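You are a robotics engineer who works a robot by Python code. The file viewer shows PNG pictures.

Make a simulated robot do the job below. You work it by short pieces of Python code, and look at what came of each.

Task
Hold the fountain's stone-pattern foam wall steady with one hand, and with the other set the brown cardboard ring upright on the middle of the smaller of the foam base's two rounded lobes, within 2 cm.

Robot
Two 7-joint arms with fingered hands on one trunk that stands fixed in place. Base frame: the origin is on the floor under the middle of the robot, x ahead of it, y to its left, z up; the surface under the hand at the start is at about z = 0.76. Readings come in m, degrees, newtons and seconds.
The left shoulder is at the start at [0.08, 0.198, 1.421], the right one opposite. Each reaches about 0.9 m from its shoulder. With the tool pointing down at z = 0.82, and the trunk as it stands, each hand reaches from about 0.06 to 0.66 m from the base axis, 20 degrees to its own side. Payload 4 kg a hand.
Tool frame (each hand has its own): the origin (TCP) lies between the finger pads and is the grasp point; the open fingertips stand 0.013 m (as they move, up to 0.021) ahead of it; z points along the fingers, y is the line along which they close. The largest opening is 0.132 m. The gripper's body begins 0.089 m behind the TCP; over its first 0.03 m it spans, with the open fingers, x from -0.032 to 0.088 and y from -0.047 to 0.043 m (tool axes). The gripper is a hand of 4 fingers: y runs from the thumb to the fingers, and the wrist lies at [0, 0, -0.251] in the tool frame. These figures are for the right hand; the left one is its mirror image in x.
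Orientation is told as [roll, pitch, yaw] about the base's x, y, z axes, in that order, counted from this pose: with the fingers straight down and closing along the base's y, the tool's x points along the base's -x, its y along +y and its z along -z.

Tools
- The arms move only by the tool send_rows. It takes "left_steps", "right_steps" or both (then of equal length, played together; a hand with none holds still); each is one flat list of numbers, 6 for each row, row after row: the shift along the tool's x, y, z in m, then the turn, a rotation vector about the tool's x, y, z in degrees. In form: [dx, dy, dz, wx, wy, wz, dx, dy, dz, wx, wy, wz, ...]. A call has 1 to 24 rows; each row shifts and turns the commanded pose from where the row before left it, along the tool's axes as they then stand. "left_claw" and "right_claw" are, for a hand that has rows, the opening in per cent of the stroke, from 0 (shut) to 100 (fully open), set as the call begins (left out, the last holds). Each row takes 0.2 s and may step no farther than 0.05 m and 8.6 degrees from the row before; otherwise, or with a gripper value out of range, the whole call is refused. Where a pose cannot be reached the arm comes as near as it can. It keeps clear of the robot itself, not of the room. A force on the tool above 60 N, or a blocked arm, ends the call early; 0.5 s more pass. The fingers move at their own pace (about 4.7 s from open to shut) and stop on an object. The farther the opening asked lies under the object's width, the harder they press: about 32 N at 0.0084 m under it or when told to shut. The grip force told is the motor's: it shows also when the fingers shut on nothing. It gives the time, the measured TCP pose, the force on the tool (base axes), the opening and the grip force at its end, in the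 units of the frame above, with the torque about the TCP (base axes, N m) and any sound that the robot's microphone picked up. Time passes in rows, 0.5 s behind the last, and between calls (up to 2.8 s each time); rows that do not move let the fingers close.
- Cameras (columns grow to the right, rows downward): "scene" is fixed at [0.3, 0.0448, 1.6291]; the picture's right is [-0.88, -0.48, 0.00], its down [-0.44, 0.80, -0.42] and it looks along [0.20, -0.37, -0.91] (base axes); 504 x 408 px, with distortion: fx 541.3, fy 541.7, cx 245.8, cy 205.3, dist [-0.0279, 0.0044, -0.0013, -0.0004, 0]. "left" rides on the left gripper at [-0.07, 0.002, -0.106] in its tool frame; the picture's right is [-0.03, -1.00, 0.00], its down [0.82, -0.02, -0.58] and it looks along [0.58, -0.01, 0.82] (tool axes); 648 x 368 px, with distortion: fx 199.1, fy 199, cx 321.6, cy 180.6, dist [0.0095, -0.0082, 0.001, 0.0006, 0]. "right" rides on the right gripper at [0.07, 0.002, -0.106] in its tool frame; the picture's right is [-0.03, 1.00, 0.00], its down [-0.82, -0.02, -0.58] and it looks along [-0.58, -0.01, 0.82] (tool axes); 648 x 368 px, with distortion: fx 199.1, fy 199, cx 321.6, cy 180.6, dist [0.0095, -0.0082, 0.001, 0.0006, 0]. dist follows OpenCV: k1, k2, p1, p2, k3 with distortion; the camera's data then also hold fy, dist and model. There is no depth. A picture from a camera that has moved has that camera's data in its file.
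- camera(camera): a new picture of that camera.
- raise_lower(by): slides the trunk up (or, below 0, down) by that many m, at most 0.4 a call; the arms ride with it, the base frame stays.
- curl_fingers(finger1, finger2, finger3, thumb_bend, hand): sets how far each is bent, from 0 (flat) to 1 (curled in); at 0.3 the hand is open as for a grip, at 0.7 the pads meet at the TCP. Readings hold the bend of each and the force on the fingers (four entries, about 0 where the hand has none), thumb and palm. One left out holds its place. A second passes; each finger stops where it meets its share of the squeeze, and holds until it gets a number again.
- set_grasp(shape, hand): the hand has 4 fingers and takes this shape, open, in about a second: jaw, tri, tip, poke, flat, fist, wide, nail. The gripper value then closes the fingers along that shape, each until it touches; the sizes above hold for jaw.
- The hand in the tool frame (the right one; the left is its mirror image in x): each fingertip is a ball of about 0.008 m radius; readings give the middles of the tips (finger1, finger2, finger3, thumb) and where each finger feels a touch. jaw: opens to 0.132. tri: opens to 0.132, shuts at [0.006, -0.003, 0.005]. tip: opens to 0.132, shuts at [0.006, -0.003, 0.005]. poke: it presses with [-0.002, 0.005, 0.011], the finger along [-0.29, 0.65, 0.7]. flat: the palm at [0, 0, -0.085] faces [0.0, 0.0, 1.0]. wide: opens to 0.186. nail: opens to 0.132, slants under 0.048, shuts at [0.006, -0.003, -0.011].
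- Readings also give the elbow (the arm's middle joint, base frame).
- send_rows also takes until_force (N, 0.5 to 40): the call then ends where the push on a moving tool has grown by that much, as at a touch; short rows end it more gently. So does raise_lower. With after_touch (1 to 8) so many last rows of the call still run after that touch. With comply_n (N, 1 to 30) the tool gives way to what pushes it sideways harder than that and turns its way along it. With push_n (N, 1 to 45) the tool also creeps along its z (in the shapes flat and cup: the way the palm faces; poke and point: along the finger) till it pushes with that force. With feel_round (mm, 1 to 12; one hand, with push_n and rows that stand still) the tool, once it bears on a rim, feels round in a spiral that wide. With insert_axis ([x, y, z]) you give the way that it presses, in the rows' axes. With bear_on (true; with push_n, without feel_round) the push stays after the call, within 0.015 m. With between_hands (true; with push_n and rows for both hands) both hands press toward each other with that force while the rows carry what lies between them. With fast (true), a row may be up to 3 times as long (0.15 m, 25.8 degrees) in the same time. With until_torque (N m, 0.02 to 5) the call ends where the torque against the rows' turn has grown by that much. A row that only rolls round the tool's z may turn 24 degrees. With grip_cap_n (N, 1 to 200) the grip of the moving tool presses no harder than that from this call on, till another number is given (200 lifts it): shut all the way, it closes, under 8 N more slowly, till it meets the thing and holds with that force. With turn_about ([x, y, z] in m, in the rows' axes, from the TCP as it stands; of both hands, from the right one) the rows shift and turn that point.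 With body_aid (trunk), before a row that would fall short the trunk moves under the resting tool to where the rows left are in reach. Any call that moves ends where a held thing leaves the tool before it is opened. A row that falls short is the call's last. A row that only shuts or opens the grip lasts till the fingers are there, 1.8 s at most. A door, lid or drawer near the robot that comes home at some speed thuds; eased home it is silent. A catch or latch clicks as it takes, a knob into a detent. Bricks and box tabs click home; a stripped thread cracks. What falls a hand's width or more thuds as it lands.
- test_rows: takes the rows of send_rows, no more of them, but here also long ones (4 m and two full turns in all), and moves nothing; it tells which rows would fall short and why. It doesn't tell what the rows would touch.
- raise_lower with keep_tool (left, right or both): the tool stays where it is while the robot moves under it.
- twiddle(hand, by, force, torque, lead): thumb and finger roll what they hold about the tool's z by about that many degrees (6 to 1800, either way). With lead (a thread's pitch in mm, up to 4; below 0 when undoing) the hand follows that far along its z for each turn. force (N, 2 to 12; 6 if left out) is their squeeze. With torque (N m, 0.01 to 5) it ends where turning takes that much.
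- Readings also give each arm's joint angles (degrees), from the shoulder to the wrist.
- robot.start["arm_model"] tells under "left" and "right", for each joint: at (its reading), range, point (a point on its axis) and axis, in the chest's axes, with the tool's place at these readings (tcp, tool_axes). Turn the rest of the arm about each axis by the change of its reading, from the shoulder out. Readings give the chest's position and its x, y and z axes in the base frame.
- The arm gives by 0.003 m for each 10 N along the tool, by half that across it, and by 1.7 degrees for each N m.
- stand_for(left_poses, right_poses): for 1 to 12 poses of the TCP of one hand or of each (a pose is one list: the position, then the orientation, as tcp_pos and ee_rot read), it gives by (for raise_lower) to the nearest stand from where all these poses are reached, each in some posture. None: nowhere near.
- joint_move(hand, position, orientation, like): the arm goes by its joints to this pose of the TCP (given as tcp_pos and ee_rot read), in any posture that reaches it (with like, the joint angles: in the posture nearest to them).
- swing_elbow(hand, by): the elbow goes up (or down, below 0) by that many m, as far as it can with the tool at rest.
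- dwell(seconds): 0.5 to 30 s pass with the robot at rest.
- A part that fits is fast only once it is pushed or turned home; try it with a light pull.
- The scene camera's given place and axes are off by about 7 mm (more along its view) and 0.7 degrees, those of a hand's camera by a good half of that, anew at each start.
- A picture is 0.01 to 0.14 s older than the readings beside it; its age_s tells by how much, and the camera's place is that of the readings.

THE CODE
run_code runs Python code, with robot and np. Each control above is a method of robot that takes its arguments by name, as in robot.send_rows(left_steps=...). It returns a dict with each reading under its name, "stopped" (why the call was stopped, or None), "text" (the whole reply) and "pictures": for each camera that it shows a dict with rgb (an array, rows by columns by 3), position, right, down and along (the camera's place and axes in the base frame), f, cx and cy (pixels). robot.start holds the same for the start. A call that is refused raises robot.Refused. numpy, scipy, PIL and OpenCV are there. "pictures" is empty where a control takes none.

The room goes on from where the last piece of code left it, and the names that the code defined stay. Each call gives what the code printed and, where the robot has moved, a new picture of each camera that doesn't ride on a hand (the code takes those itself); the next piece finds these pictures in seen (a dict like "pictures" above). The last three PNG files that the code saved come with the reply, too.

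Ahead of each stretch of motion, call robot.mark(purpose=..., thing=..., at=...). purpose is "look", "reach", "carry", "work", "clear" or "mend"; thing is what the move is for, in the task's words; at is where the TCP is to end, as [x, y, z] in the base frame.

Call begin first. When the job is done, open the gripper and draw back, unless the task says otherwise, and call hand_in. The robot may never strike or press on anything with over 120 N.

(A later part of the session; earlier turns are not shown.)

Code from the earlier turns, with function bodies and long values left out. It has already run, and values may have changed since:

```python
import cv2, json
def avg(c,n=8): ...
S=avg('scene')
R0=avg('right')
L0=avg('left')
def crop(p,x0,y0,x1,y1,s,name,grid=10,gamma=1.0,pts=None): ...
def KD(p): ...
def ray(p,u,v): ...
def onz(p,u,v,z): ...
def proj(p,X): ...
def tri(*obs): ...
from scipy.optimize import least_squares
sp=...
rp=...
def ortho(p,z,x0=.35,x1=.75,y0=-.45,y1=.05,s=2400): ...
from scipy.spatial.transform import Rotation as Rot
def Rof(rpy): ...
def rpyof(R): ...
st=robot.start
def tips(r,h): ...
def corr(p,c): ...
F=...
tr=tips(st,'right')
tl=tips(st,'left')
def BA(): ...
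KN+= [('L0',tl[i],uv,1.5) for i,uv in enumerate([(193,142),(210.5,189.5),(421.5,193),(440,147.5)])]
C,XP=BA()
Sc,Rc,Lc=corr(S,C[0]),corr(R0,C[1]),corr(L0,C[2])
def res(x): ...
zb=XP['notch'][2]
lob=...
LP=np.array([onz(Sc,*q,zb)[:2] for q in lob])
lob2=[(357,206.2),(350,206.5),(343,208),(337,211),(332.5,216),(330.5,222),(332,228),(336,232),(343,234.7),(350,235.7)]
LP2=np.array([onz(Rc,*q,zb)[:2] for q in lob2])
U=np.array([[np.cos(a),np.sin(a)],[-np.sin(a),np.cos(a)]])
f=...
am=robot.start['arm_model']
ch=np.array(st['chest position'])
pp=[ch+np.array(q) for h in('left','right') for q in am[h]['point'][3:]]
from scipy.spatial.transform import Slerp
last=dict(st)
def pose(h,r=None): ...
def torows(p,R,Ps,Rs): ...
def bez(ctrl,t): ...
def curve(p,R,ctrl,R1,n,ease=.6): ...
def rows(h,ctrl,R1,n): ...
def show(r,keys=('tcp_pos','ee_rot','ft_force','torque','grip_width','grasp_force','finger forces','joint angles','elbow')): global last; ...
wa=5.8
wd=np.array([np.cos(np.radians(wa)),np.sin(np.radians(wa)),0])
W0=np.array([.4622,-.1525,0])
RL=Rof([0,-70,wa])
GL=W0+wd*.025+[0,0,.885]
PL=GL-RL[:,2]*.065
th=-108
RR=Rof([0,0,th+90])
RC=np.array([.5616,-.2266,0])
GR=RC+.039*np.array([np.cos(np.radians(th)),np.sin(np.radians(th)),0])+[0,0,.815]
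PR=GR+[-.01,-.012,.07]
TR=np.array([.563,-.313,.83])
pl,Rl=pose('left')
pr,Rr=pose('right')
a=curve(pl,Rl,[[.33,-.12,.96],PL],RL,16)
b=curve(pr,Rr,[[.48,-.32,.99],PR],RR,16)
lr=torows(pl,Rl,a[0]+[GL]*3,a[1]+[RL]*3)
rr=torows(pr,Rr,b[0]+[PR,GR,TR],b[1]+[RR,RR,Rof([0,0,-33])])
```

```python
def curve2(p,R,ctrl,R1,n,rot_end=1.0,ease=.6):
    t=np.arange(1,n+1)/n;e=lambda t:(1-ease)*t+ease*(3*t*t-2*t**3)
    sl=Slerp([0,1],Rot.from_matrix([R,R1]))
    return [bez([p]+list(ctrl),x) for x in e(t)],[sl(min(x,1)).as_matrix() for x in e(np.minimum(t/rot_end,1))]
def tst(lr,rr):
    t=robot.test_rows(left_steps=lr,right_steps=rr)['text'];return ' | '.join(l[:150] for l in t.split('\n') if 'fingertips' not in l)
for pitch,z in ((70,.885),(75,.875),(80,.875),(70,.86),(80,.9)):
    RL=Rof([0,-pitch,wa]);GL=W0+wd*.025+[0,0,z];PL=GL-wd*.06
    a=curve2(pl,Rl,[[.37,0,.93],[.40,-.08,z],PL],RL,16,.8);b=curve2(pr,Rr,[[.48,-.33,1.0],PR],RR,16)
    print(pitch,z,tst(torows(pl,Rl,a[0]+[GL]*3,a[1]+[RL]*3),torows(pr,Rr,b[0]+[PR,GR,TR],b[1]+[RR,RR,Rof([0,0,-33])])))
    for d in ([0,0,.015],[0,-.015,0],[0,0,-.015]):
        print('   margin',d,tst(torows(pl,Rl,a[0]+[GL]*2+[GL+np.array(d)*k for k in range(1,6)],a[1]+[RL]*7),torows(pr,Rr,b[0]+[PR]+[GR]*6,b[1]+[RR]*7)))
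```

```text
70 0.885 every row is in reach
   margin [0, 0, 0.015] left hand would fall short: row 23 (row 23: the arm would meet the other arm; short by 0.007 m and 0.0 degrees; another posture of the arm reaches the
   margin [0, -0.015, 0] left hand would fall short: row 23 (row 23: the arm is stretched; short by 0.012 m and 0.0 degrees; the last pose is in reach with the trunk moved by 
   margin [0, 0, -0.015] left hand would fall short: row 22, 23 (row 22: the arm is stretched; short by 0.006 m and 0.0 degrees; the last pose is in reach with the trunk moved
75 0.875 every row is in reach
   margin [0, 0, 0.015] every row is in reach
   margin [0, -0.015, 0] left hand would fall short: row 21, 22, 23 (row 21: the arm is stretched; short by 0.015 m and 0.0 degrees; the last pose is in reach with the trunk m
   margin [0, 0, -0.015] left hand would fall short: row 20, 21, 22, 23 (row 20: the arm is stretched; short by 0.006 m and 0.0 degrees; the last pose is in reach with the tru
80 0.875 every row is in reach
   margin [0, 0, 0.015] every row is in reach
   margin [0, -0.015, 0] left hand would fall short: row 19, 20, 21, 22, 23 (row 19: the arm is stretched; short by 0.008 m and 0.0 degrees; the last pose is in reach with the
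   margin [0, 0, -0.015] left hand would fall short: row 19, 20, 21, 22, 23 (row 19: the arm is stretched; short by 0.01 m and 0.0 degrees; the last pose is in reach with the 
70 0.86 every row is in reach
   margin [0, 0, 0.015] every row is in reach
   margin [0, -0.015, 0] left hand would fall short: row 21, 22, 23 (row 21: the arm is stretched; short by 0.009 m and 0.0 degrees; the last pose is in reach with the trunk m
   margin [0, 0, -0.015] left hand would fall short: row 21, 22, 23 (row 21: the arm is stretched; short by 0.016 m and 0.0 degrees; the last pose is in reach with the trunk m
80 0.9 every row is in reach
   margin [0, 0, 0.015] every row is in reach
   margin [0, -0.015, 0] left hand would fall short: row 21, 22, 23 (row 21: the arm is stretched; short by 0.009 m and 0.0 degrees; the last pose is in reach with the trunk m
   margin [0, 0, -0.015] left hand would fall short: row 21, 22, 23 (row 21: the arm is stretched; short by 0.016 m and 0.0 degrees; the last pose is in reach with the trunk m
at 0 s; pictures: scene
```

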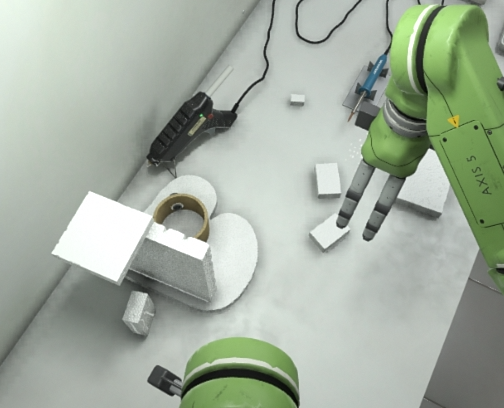

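```python
z=.88;RL=Rof([0,-70,wa]);GL=W0+wd*.025+[0,0,z];PL=GL-wd*.065
a=curve2(pl,Rl,[[.37,0,.93],[.395,-.08,z],PL],RL,18,.8);b=curve2(pr,Rr,[[.48,-.33,1.0],PR],RR,18)
lr=torows(pl,Rl,*a);rr=torows(pr,Rr,*b)
t=tst(lr,rr);print(t)
assert t.startswith('every')
robot.mark(purpose='reach',thing="the fountain's stone-pattern foam wall (left hand) and the brown cardboard ring (right hand)",at=[float(x) for x in PL])
r=robot.send_rows(left_steps=lr,right_steps=rr,left_claw=48,right_claw=25);show(r)
S1=corr(avg('scene'),C[0]);R1=corr(avg('right'),C[1]);L1=corr(avg('left'),C[2])
def circ(c,rad,z,n=48): 
    a=np.linspace(0,2*np.pi,n,endpoint=False);return np.stack([c[0]+rad*np.cos(a),c[1]+rad*np.sin(a),np.full(n,z)],1)
LOBE=np.array([.584,-.2804,0])
wn=np.array([-wd[1],wd[0],0])
wall=np.array([W0+wn*s+[0,0,z] for s in(-.0128,.0128) for z in np.arange(.774,.975,.01)])
def ov(p): return [((255,0,0),proj(p,circ(RC,.0447,.8263))),((0,0,255),proj(p,circ(LOBE,.05,zb))),((0,255,0),proj(p,wall))]
crop(R1,0,0,648,368,2,'a.png',grid=0,pts=ov(R1));crop(L1,0,0,648,368,2,'b.png',grid=0,pts=ov(L1));crop(S1,0,0,504,408,3,'c.png',grid=0,pts=ov(S1)+[((255,255,0),proj(S1,np.r_[tips(r,'left'),tips(r,'right')]))])
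```

```text
every row is in reach
stopped None t 4.7 chest [0.0014, -0.0021, 1.4188]
left {'tcp_pos': [0.4204, -0.156, 0.8809], 'ee_rot': [0.4, -70.0, 5.6], 'ft_force': [0.6, -1.4, -0.3], 'torque': [-0.03, 0.01, 0.0], 'grip_width': 0.0626, 'grasp_force': 0.0, 'finger forces': [0.1, 0.0, 0.0, 0.0, 0.1, 0.0], 'joint angles': [-74.6, 9.4, 9.7, 50.7, 79.9, 89.0, -9.9], 'elbow': [0.1115, 0.0836, 1.1081]}
right {'tcp_pos': [0.5373, -0.2755, 0.8842], 'ee_rot': [-0.1, 0.2, -17.7], 'ft_force': [0.1, -0.1, 0.5], 'torque': [0.03, 0.01, 0.02], 'grip_width': 0.0325, 'grasp_force': 0.1, 'finger forces': [0.1, 0.1, 0.1, 0.1, 0.0, 0.0], 'joint angles': [9.5, 10.1, 25.1, 61.6, 139.2, 119.5, 57.6], 'elbow': [0.2348, -0.2232, 1.1377]}
["left joints allow a turn about the tool's z of: [170.0, -180.0]", "right joints allow a turn about the tool's z of: [110.0, -240.0]"]
at 5 s; pictures: scene, a.png, b.png, c.png
```

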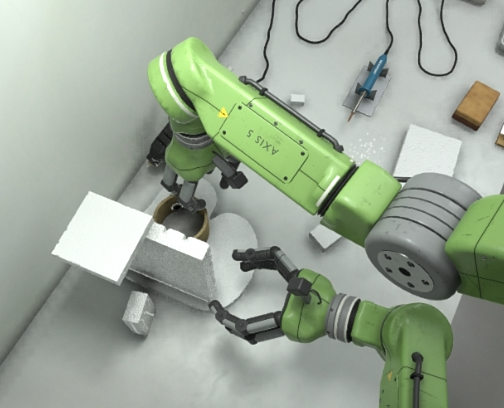

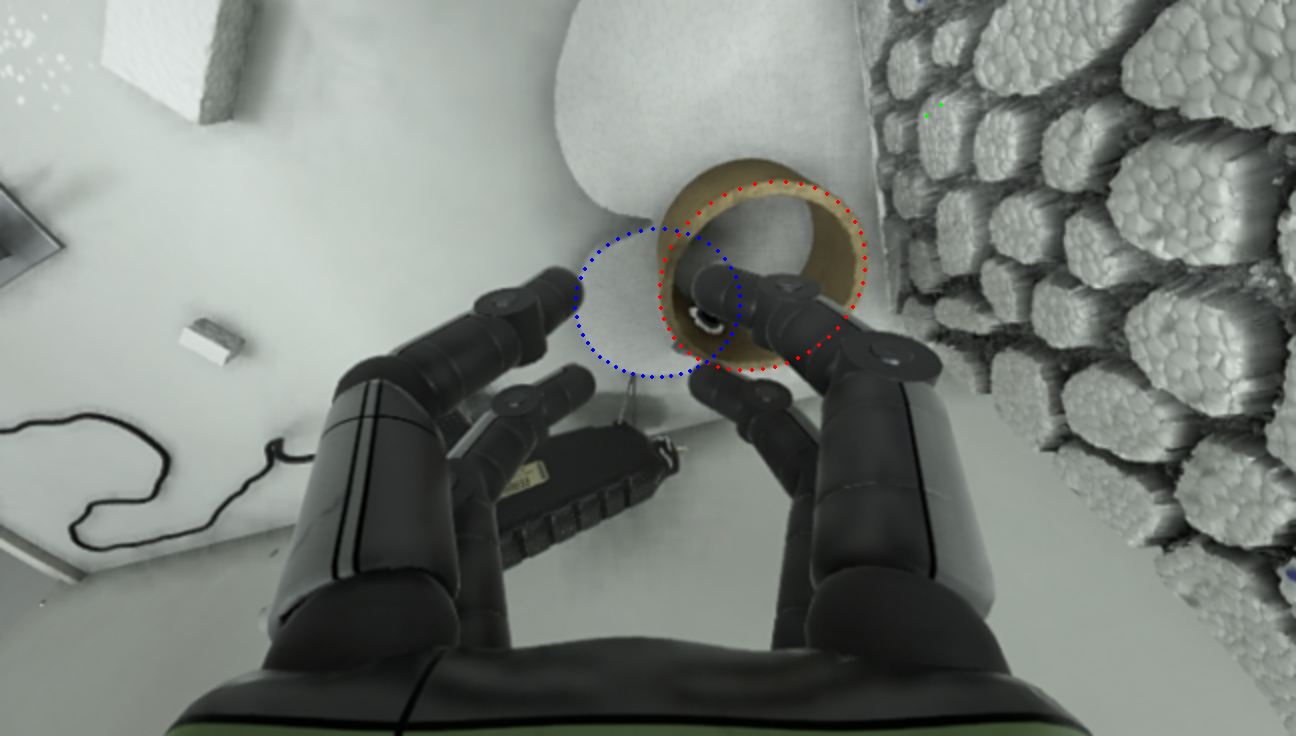

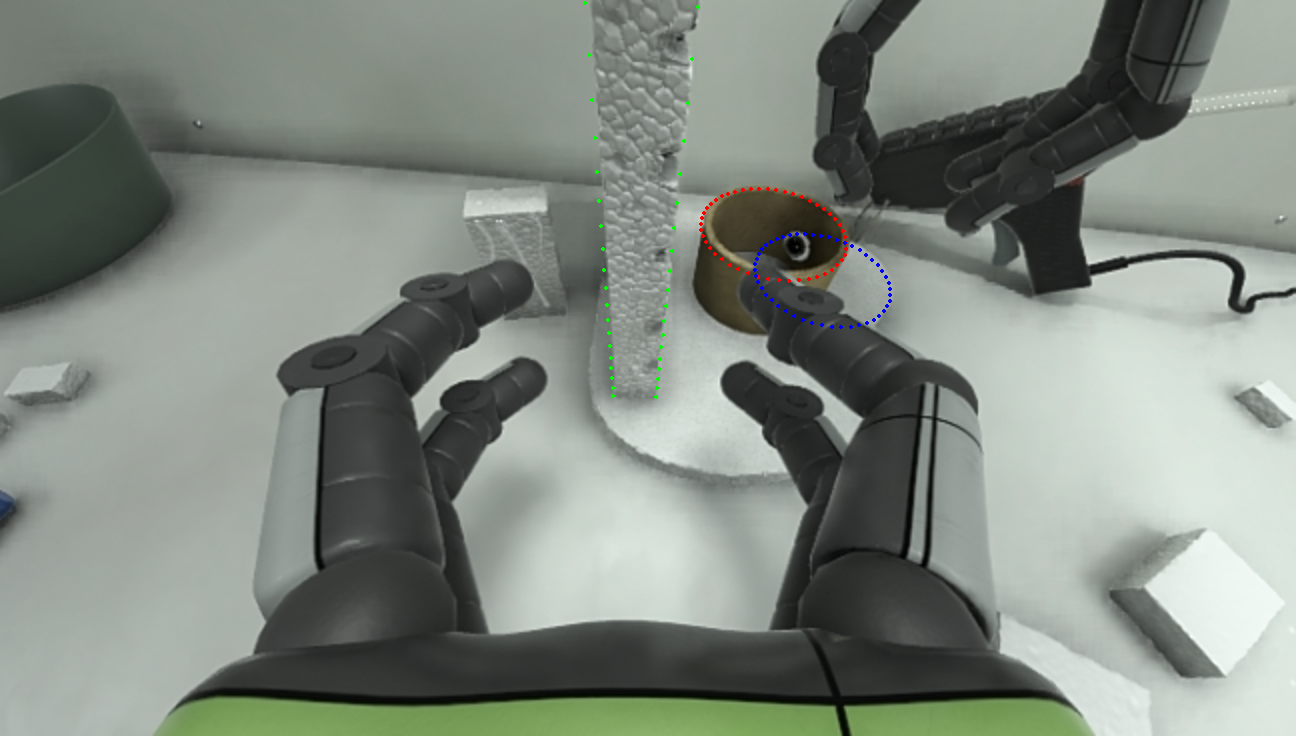

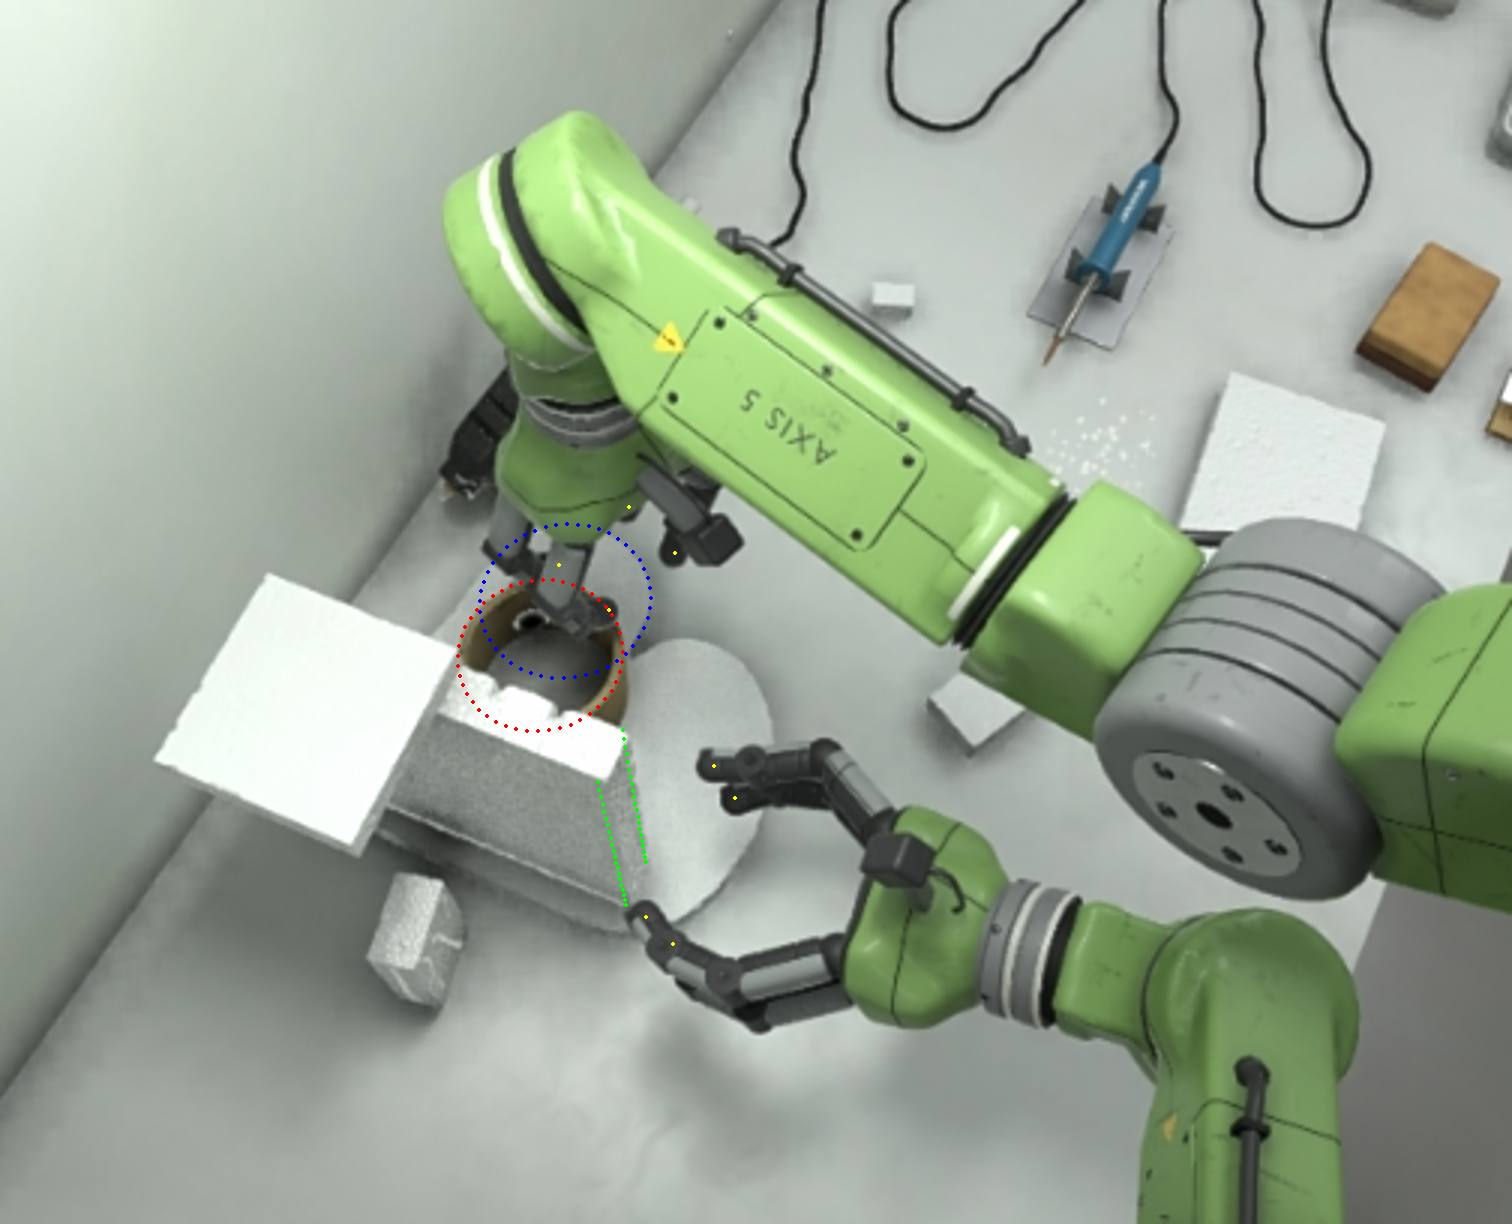

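```python
X,e=tri((L1,398,123),(R1,353.5,159),(Sc,177,206.3));print('tube in',X,e,np.degrees(np.arctan2(*(X-RC)[[1,0]])),np.linalg.norm((X-RC)[:2]))
for p,uv in((Rc,(353,231.5)),(Rc,(354,226)),(Sc,(173,193)),(R1,(337,174))):
    Y=onz(p,*uv,X[2]+.003);print('tube out',Y,np.degrees(np.arctan2(*(Y-RC)[[1,0]])),np.linalg.norm((Y-RC)[:2]))
p,R=pose('left')
for n,o in dict(kn=((S1,275,251),(L1,472,198)),dj=((S1,250,254),(L1,405,151)),kn2=((S1,241.5,325.5),(L1,167,178))).items():
    Y,e=tri(*o);print(n,R.T@(Y-p),e)
print('gun nose',tri((R1,333,227),(Rc,344,259),(Sc,152,158)),'tip',tri((R1,343,224.5),(Sc,146.5,166)))
print('gun chin',tri((R1,313,212),(Rc,333,247),(Sc,169,160)))
crop(R1,270,60,460,260,6,'a.png',gamma=.8);crop(L1,280,0,460,210,6,'b.png',gamma=.8)
print(last['left_fingertips'],last['right_fingertips'])
```

```text
tube in [ 0.5856 -0.2527  0.797 ] [np.float64(0.0014428807354961337), np.float64(0.0004430671579205322), np.float64(0.0010647818651105918)] -47.45352629123734 0.0354553755377229
tube out [ 0.5864 -0.2809  0.8   ] -65.42775607738862 0.059663997239644107
tube out [ 0.5684 -0.2798  0.8   ] -82.67966981367465 0.05361738242283789
tube out [ 0.6041 -0.2688  0.8   ] -44.77756172530438 0.05987952806601077
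tube out [ 0.5965 -0.2748  0.8   ] -54.109588092841776 0.059452773507808844
kn [-0.0232 -0.0574 -0.0503] [np.float64(0.0006699057343841722), np.float64(0.0006699057343842106)]
dj [-0.0246 -0.0437 -0.0167] [np.float64(0.0008664698457814953), np.float64(0.0008664698457814654)]
kn2 [-0.0242  0.0563 -0.0457] [np.float64(0.0015617118033521078), np.float64(0.0015617118033520961)]
gun nose (array([ 0.6639, -0.301 ,  0.8169]), [np.float64(0.0019031896113677535), np.float64(0.0012661908556257655), np.float64(0.0019392501268117191)]) tip (array([ 0.6691, -0.2885,  0.8088]), [np.float64(0.000591168858563904), np.float64(0.0005911688585639931)])
gun chin (array([ 0.6479, -0.3241,  0.7942]), [np.float64(0.0004787314795790559), np.float64(0.0011669092521842976), np.float64(0.0012315078655753355)])
[[-0.0181, 0.0405, 0.0053], [0.0183, 0.0398, 0.0054], [0.0183, -0.0395, 0.0066], [-0.0187, -0.0389, 0.0047]] [[0.019, 0.0234, 0.0049], [-0.0182, 0.0251, 0.0047], [-0.0183, -0.0241, 0.0046], [0.0183, -0.0234, 0.0052]]
at 5 s; pictures: a.png, b.png
```

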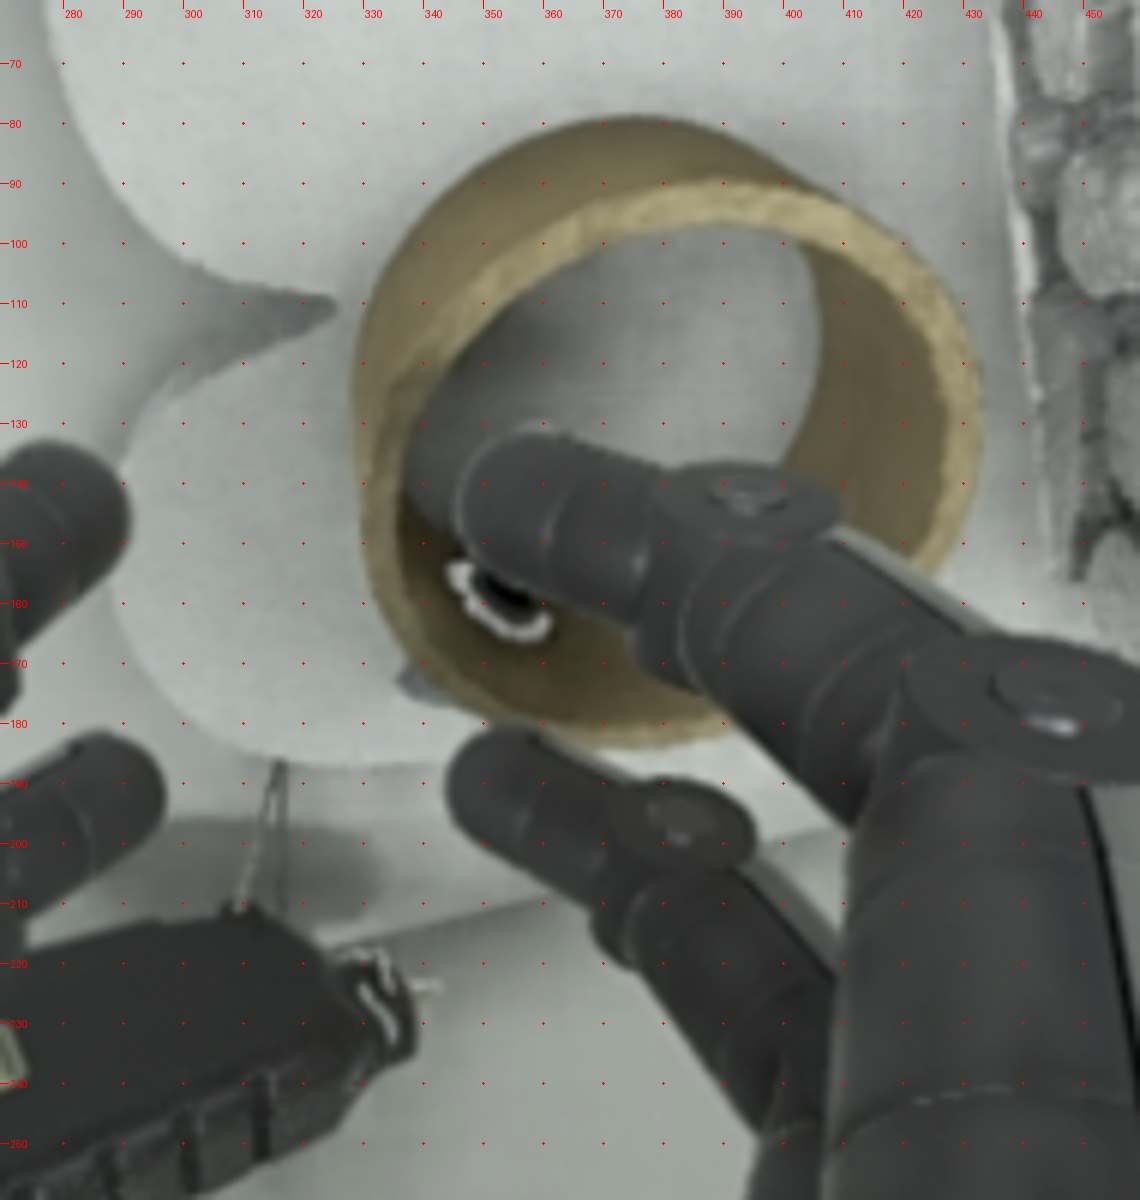

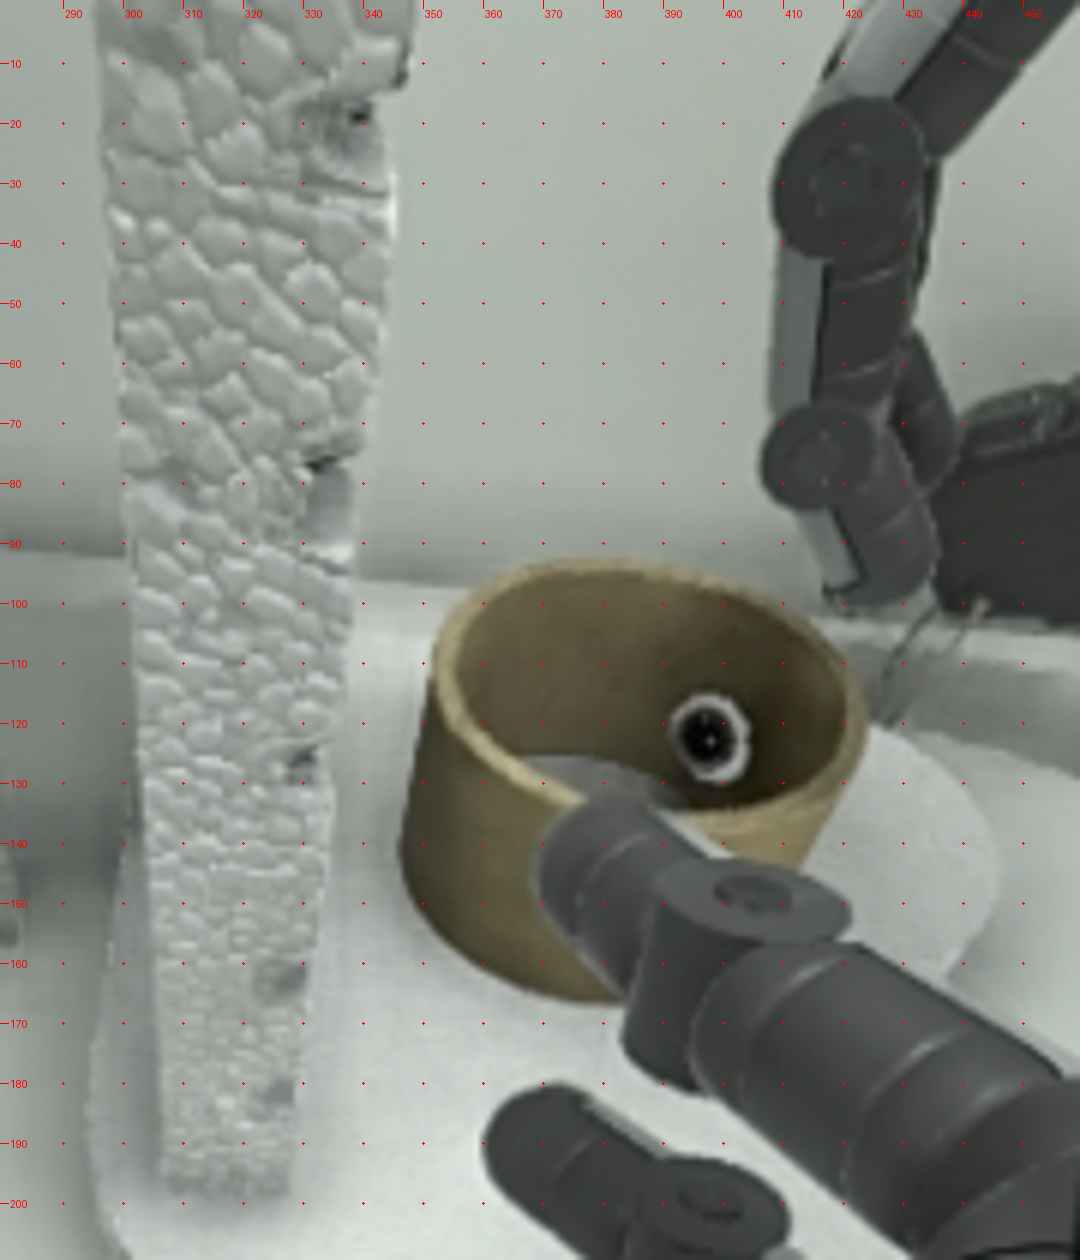

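```python
def onplane(p,u,v,P0,n):
    o,d=ray(p,u,v);return o+d*((P0-o)@n)/(d@n)
e=[onplane(L1,*uv,W0,wd) for uv in((301.3,102),(337.7,102),(303.5,140),(334.3,140))];print(np.array(e),[(x-W0)@wn for x in e])
off=np.mean([(x-W0)@wn for x in e])
GL=W0+wn*off+wd*.027+[0,0,.875]
robot.mark(purpose='reach',thing="the fountain's stone-pattern foam wall",at=[float(x) for x in GL])
r=robot.send_rows(left_steps=rows('left',[GL],RL,8),left_claw=33);show(r)
print((tips(r,'left')-W0)@wn-off,(tips(r,'left')-W0)@wd)
L2=corr(avg('left',3),C[2]);crop(L2,0,0,648,368,2,'b.png',grid=0,pts=ov(L2))
```

```text
[[ 0.461  -0.141   0.9025]
 [ 0.4635 -0.1651  0.9032]
 [ 0.461  -0.1409  0.868 ]
 [ 0.4635 -0.1657  0.8688]] [np.float64(0.011528109612814119), np.float64(-0.012704946742450832), np.float64(0.011681296042685922), np.float64(-0.013223245816989457)]
stopped None t 6.5 chest [0.0017, -0.0021, 1.4188]
left {'tcp_pos': [0.4895, -0.1514, 0.8739], 'ee_rot': [0.4, -69.9, 5.5], 'ft_force': [0.1, 0.1, 0.4], 'torque': [0.02, 0.02, 0.02], 'grip_width': 0.0429, 'grasp_force': 0.0, 'finger forces': [0.0, 0.0, 0.1, 0.0, 0.0, 0.0], 'joint angles': [-65.1, 16.2, 6.2, 44.2, 80.4, 77.1, -4.4], 'elbow': [0.1413, 0.0648, 1.1139]}
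right {'tcp_pos': [0.5378, -0.2755, 0.8842], 'ee_rot': [-0.1, 0.2, -17.7], 'ft_force': [0.1, 0.1, 0.1], 'torque': [0.0, 0.01, 0.01], 'grip_width': 0.0325, 'grasp_force': 0.0, 'finger forces': [0.0, 0.0, 0.0, 0.0, 0.0, 0.0], 'joint angles': [9.5, 10.2, 25.0, 61.5, 139.2, 119.5, 57.6], 'elbow': [0.2348, -0.2232, 1.1377]}
["left joints allow a turn about the tool's z of: [180.0, -170.0]"]
[ 0.0293  0.0299 -0.0303 -0.0297] [0.0377 0.025  0.0265 0.0391]
at 7 s; pictures: scene, b.png
```

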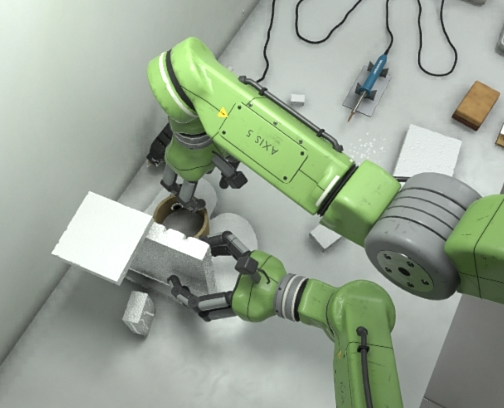

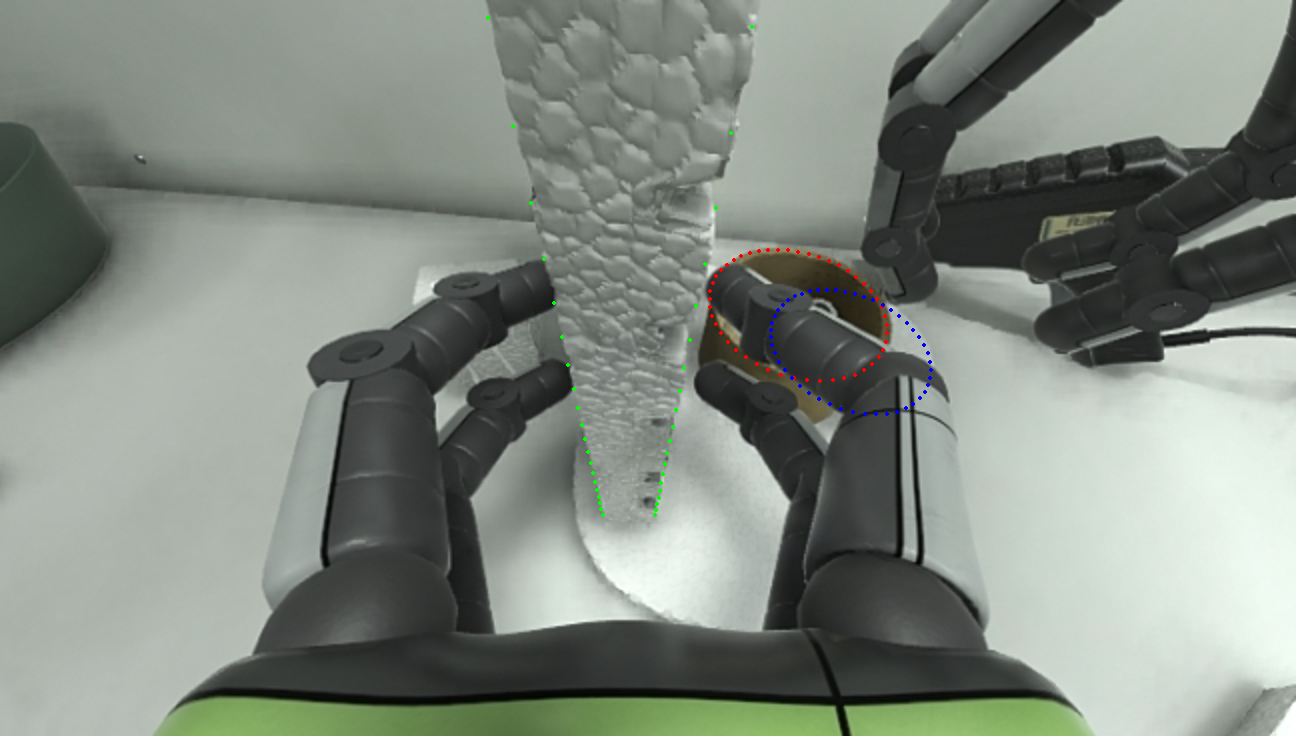

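```python
robot.mark(purpose='work',thing="hold the fountain's stone-pattern foam wall steady",at=[float(x) for x in GL])
r=robot.send_rows(left_steps=[0.]*6,left_claw=0,grip_cap_n=7);show(r);print(r['left_fingertips'])
L2=corr(avg('left',3),C[2]);crop(L2,0,0,648,368,2,'b.png',grid=0,pts=ov(L2))
R2=corr(avg('right',3),C[1]);crop(R2,0,0,648,368,2,'a.png',grid=0,pts=ov(R2))
print(r['text'])
```

```text
stopped None t 8.1 chest [0.0016, -0.002, 1.4188]
left {'tcp_pos': [0.4904, -0.1505, 0.8754], 'ee_rot': [0.5, -70.0, 5.3], 'ft_force': [0.0, 0.6, 0.1], 'torque': [0.06, -0.01, -0.03], 'grip_width': 0.0173, 'grasp_force': 6.5, 'finger forces': [6.1, 6.1, 4.5, 0.0, 7.8, 0.1], 'joint angles': [-65.0, 16.3, 6.1, 43.9, 80.3, 77.0, -4.2], 'elbow': [0.1418, 0.0638, 1.1154]}
right {'tcp_pos': [0.5378, -0.2755, 0.8843], 'ee_rot': [-0.1, 0.2, -17.7], 'ft_force': [-0.1, 0.3, 0.7], 'torque': [0.01, -0.04, -0.02], 'grip_width': 0.0325, 'grasp_force': 0.0, 'finger forces': [0.0, 0.0, 0.0, 0.0, 0.0, 0.0], 'joint angles': [9.5, 10.2, 25.0, 61.5, 139.2, 119.5, 57.6], 'elbow': [0.2348, -0.2232, 1.1377]}
["left joints allow a turn about the tool's z of: [180.0, -170.0]"]
[[-0.0181, 0.0204, 0.0049], [0.0178, 0.0209, 0.0055], [0.018, -0.0149, 0.0054], [-0.0176, -0.0138, 0.0043]]
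time_s: 8.1
left_tcp_pos: [0.4904, -0.1505, 0.8754]
left_ee_rot: [0.5, -70.0, 5.3]
left_ft_force: [0.0, 0.6, 0.1]
left_mean force: [-0.16, -0.14, 0.09]
left_torque: [0.06, -0.01, -0.03]
left_grip_width: 0.0173
left_grasp_force: 6.5
left_shape: jaw
left_bend: [0.62, 0.62, 0.66, 0.66]
left_finger forces: [6.1, 6.1, 4.5, 0.0, 7.8, 0.1]
left_fingertips: [[-0.0181, 0.0204, 0.0049], [0.0178, 0.0209, 0.0055], [0.018, -0.0149, 0.0054], [-0.0176, -0.0138, 0.0043]]
left_touch: [[-0.0184, 0.0143, 0.0051], [0.0181, 0.0152, 0.0042], [0.0179, -0.009, 0.0047], [-0.0182, -0.0087, 0.0053]]
left_joint angles: [-65.0, 16.3, 6.1, 43.9, 80.3, 77.0, -4.2]
left_elbow: [0.1418, 0.0638, 1.1154]
right_tcp_pos: [0.5378, -0.2755, 0.8843]
right_ee_rot: [-0.1, 0.2, -17.7]
right_ft_force: [-0.1, 0.3, 0.7]
right_mean force: [0.08, 0.0, 0.0]
right_torque: [0.01, -0.04, -0.02]
right_grip_width: 0.0325
right_grasp_force: 0.0
right_shape: jaw
right_bend: [0.6, 0.6, 0.6, 0.6]
right_finger forces: [0.0, 0.0, 0.0, 0.0, 0.0, 0.0]
right_fingertips: [[0.019, 0.0234, 0.0049], [-0.0182, 0.0251, 0.0047], [-0.0183, -0.0241, 0.0046], [0.0183, -0.0234, 0.0052]]
right_joint angles: [9.5, 10.2, 25.0, 61.5, 139.2, 119.5, 57.6]
right_elbow: [0.2348, -0.2232, 1.1377]
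left joints allow a turn about the tool's z of: [180.0, -170.0]
trunk travel left (down, up): [-0.831, 0.009]
chest position: [0.0016, -0.002, 1.4188]
chest axes: [[1.0, 0.0, -0.002], [0.0, 1.0, 0.0012], [0.002, -0.0012, 1.0]]
at 8 s; pictures: scene, b.png, a.png
```

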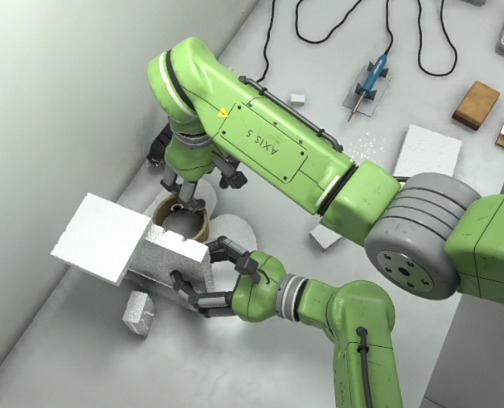

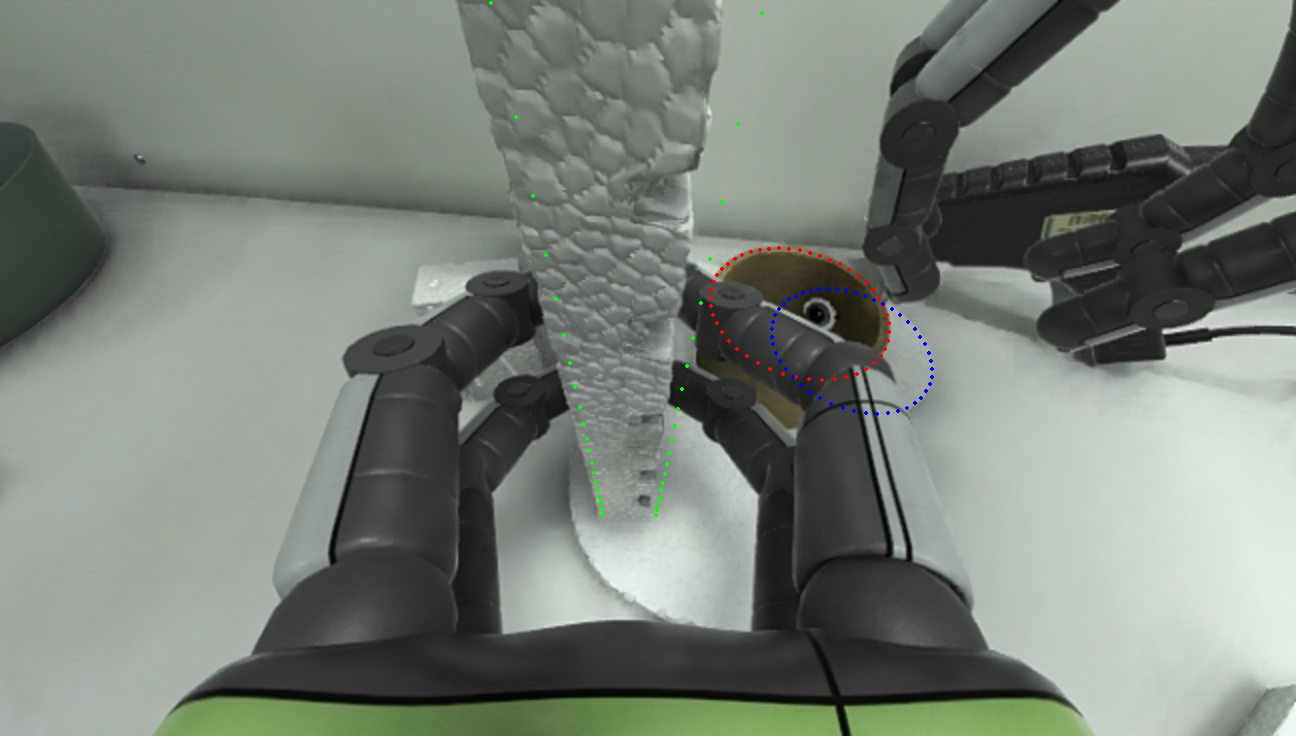

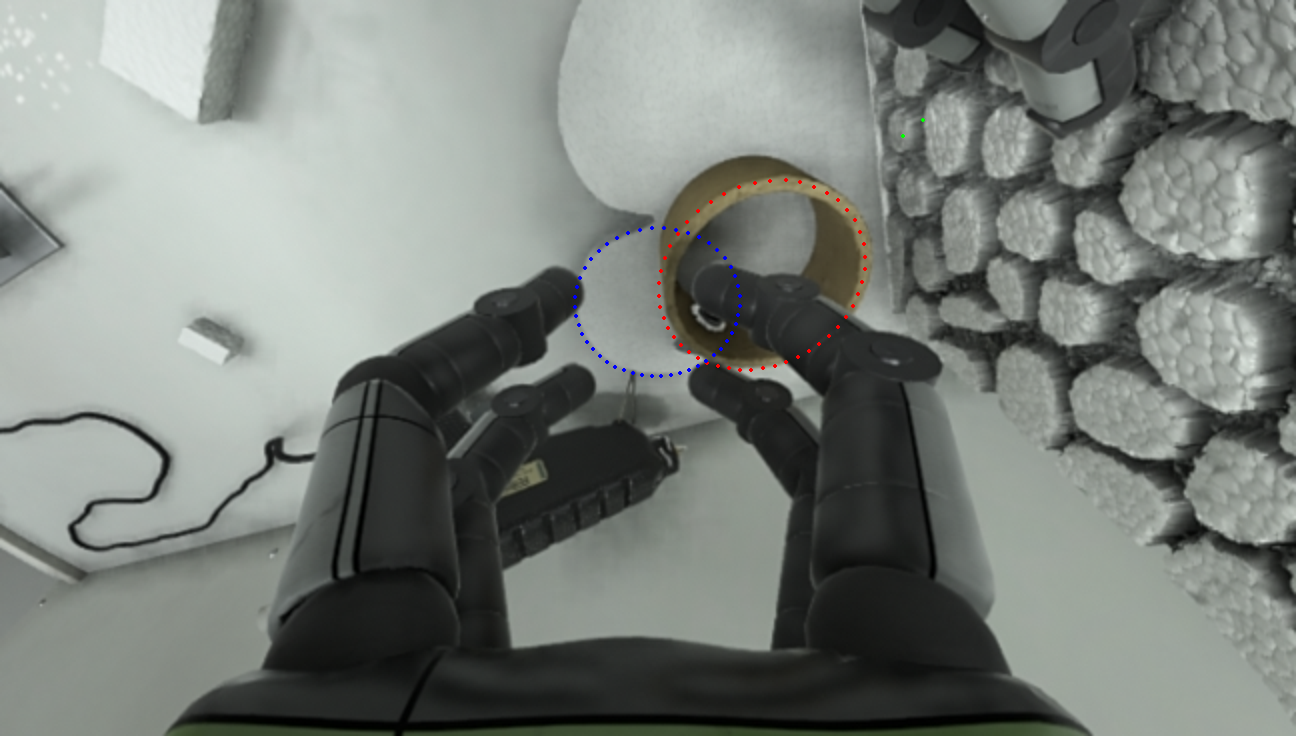

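```python
def orth(p,z,c,half=.07,s=2000):
    g=np.arange(half,-half,-1/s);Y,X=np.meshgrid(c[1]+g,c[0]+g)
    uv=proj(p,np.stack([X.ravel(),Y.ravel(),np.full(X.size,z)],1)).astype(np.float32).reshape(*X.shape,2)
    return cv2.remap(p['rgb'],uv[...,0],uv[...,1],cv2.INTER_LINEAR)
from scipy.ndimage import map_coordinates
def rimscore(p,c,z,rad=.043):
    uv=proj(p,circ(c,rad,z,120));a=p['rgb'].astype(float);m=np.clip(a[...,0]-a[...,2],0,None)
    m=np.clip(m/20,0,1)*a[...,0]
    return map_coordinates(m,[uv[:,1],uv[:,0]],order=1).mean()
def fitrim(p,c,z,w=.008):
    g=np.arange(-w,w+1e-6,.0005);return max((rimscore(p,(c[0]+i,c[1]+j),z),round(c[0]+i,4),round(c[1]+j,4)) for i in g for j in g)
print(fitrim(R1,RC,.8263));f=fitrim(R2,RC,.827);print(f)
RC2=np.array([f[1],f[2],0]);assert np.linalg.norm(RC2-RC)<.006
GR=RC2+.0386*np.array([np.cos(np.radians(th)),np.sin(np.radians(th)),0])+[0,0,.818]
rr=rows('right',[GR+[0,0,.035],GR],RR,8)
t=robot.test_rows(right_steps=rr)['text'];print(t);assert t.startswith('every')
robot.mark(purpose='reach',thing='the brown cardboard ring',at=[float(x) for x in GR])
r=robot.send_rows(right_steps=rr,right_claw=20);show(r)
R3=corr(avg('right',3),C[1]);L3=corr(avg('left',3),C[2]);RC=RC2
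crop(R3,0,0,648,368,2,'a.png',grid=0,pts=ov(R3));crop(L3,0,0,648,368,2,'b.png',grid=0,pts=ov(L3));print(GR,fitrim(R3,RC,.827))
```

```text
(np.float64(96.73537000796071), np.float64(0.5616), np.float64(-0.2251))
(np.float64(100.8413305569025), np.float64(0.5606), np.float64(-0.2246))
every row is in reach
right fingertips at the last pose, as now bent (base frame): [[0.54, -0.233, 0.813], [0.574, -0.244, 0.813], [0.559, -0.29, 0.813], [0.525, -0.278, 0.813]]
stopped None t 10.0 chest [0.0017, -0.002, 1.4188]
left {'tcp_pos': [0.4904, -0.1506, 0.8754], 'ee_rot': [0.6, -70.0, 5.3], 'ft_force': [0.2, -1.2, -0.1], 'torque': [0.06, -0.01, 0.0], 'grip_width': 0.0173, 'grasp_force': 7.2, 'finger forces': [6.5, 6.2, 4.4, 0.1, 8.1, 0.0], 'joint angles': [-65.1, 16.4, 6.1, 43.9, 80.2, 77.1, -4.2], 'elbow': [0.1418, 0.0638, 1.1154]}
right {'tcp_pos': [0.5481, -0.2609, 0.8178], 'ee_rot': [0.0, -0.2, -18.2], 'ft_force': [0.1, 0.3, 0.8], 'torque': [0.02, -0.01, -0.06], 'grip_width': 0.027, 'grasp_force': 0.1, 'finger forces': [0.0, 0.1, 0.0, 0.1, 0.0, 0.0], 'joint angles': [7.6, 17.6, 14.0, 53.3, 148.2, 101.8, 69.0], 'elbow': [0.2457, -0.2208, 1.1322]}
["right joints allow a turn about the tool's z of: [100.0, -240.0]"]
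[ 0.5487 -0.2613  0.818 ] (np.float64(74.1817148854075), np.float64(0.5636), np.float64(-0.2246))
at 10 s; pictures: scene, a.png, b.png
```

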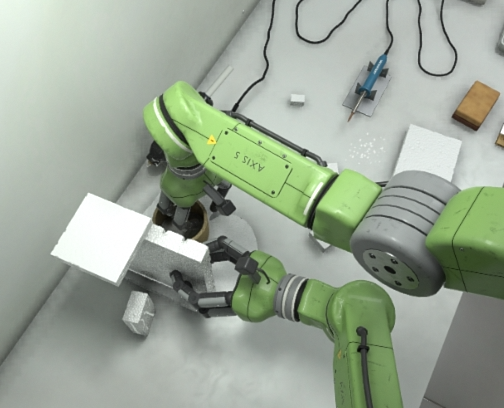

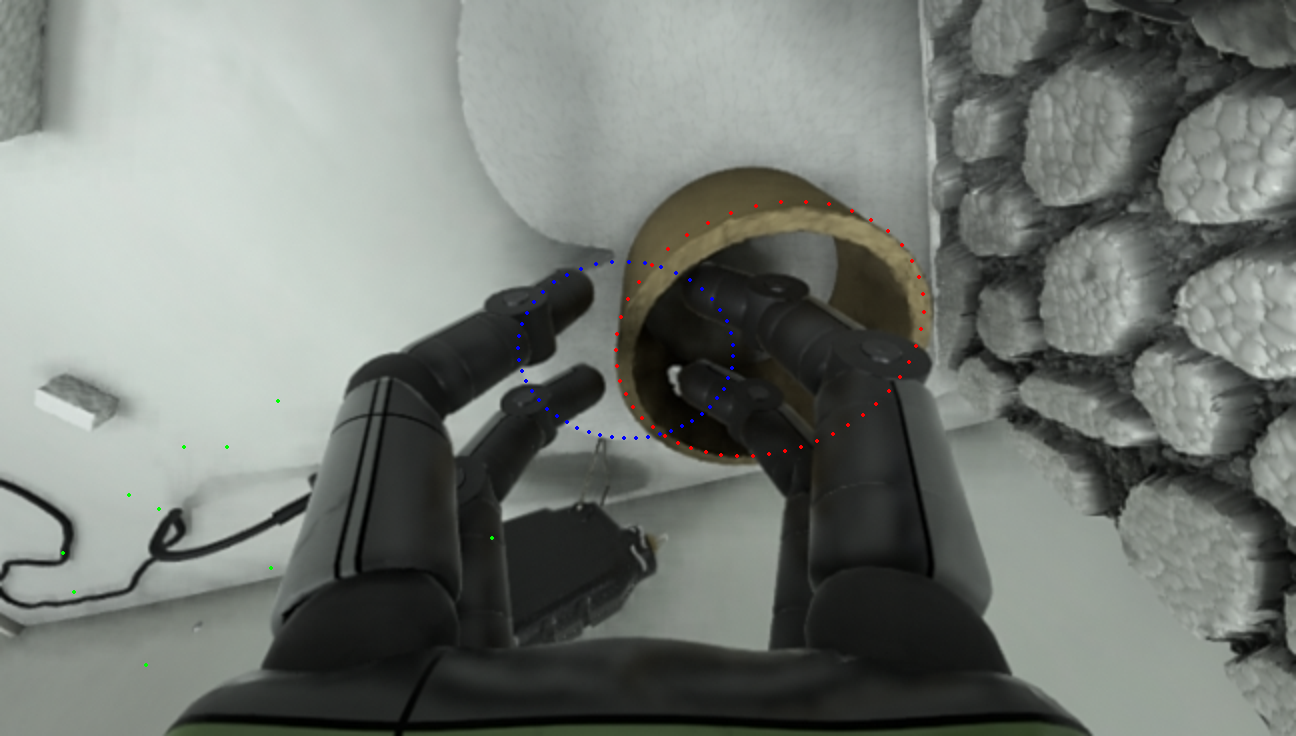

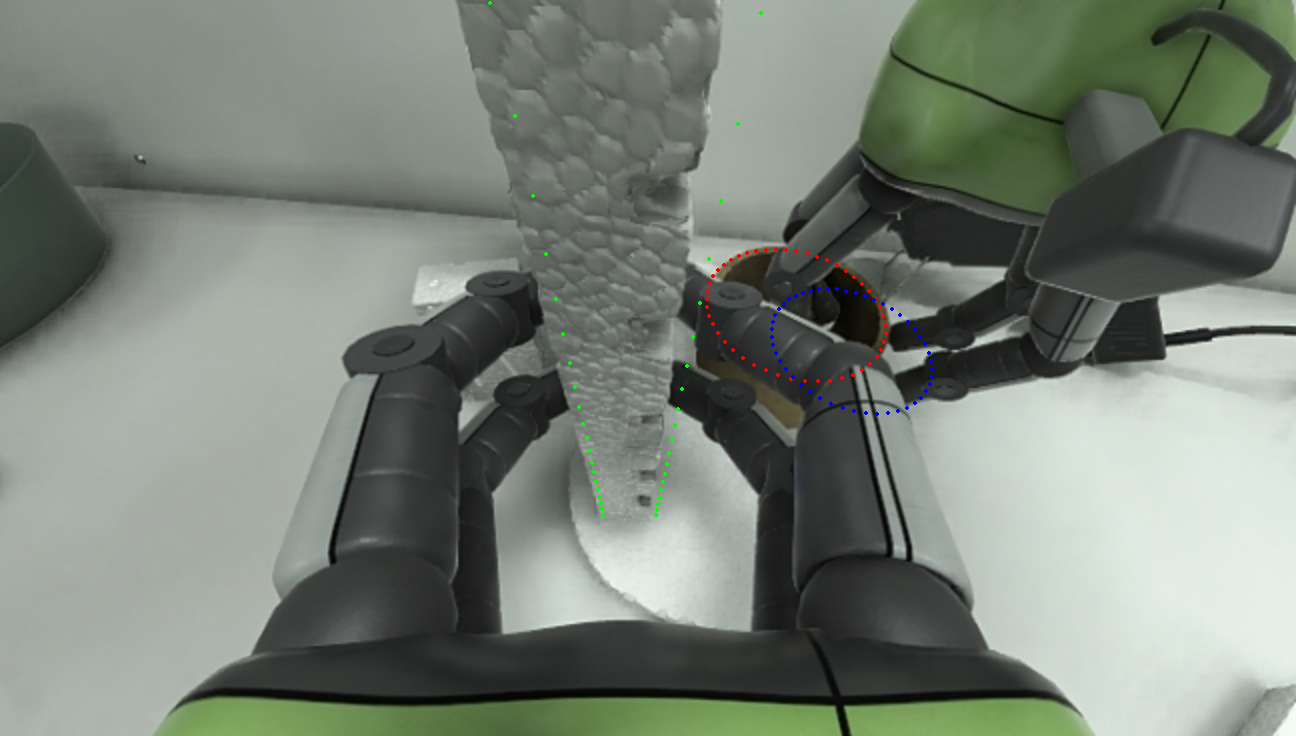

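```python
r=robot.send_rows(right_steps=[0.]*6,right_claw=0,grip_cap_n=7);show(r);print(r['right_fingertips'],r.get('right_touch'),r.get('right_mean force'))
R4=corr(avg('right',3),C[1]);L4=corr(avg('left',3),C[2])
crop(R4,0,0,648,368,2,'a.png',grid=0,pts=ov(R4)[:2],gamma=.8);crop(L4,300,60,560,260,4,'b.png',grid=0,pts=ov(L4)[:2],gamma=.8);print(fitrim(R4,RC,.828),fitrim(R3,RC,.828))
```

```text
stopped None t 11.9 chest [0.0017, -0.0019, 1.4188]
left {'tcp_pos': [0.4904, -0.1506, 0.8754], 'ee_rot': [0.6, -70.0, 5.3], 'ft_force': [-0.6, -0.7, -0.3], 'torque': [0.07, -0.06, 0.0], 'grip_width': 0.0173, 'grasp_force': 7.2, 'finger forces': [6.4, 6.3, 4.4, 0.0, 8.1, 0.0], 'joint angles': [-65.0, 16.4, 6.1, 43.9, 80.3, 77.1, -4.2], 'elbow': [0.1418, 0.0638, 1.1154]}
right {'tcp_pos': [0.5478, -0.2609, 0.8179], 'ee_rot': [0.0, -0.2, -18.2], 'ft_force': [0.4, 0.0, 0.0], 'torque': [0.02, 0.01, 0.01], 'grip_width': 0.0022, 'grasp_force': 6.2, 'finger forces': [6.0, 4.8, 4.4, 0.0, 6.1, 0.1], 'joint angles': [7.6, 17.5, 14.0, 53.4, 148.1, 101.9, 69.0], 'elbow': [0.2447, -0.2201, 1.1335]}
["right joints allow a turn about the tool's z of: [100.0, -240.0]"]
[[0.0178, 0.0106, 0.0051], [-0.0183, 0.0112, 0.0055], [-0.0181, -0.0089, 0.0047], [0.019, -0.008, 0.0044]] [[0.0207, 0.0059, 0.0047], [-0.0209, 0.0059, 0.0055], [-0.0154, -0.0033, 0.0051], [0.015, -0.0038, 0.005]] [0.02, 0.08, 0.23]
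(np.float64(71.2695694005337), np.float64(0.5656), np.float64(-0.2241)) (np.float64(74.97898580487565), np.float64(0.5626), np.float64(-0.2246))
at 12 s; pictures: scene, a.png, b.png
```

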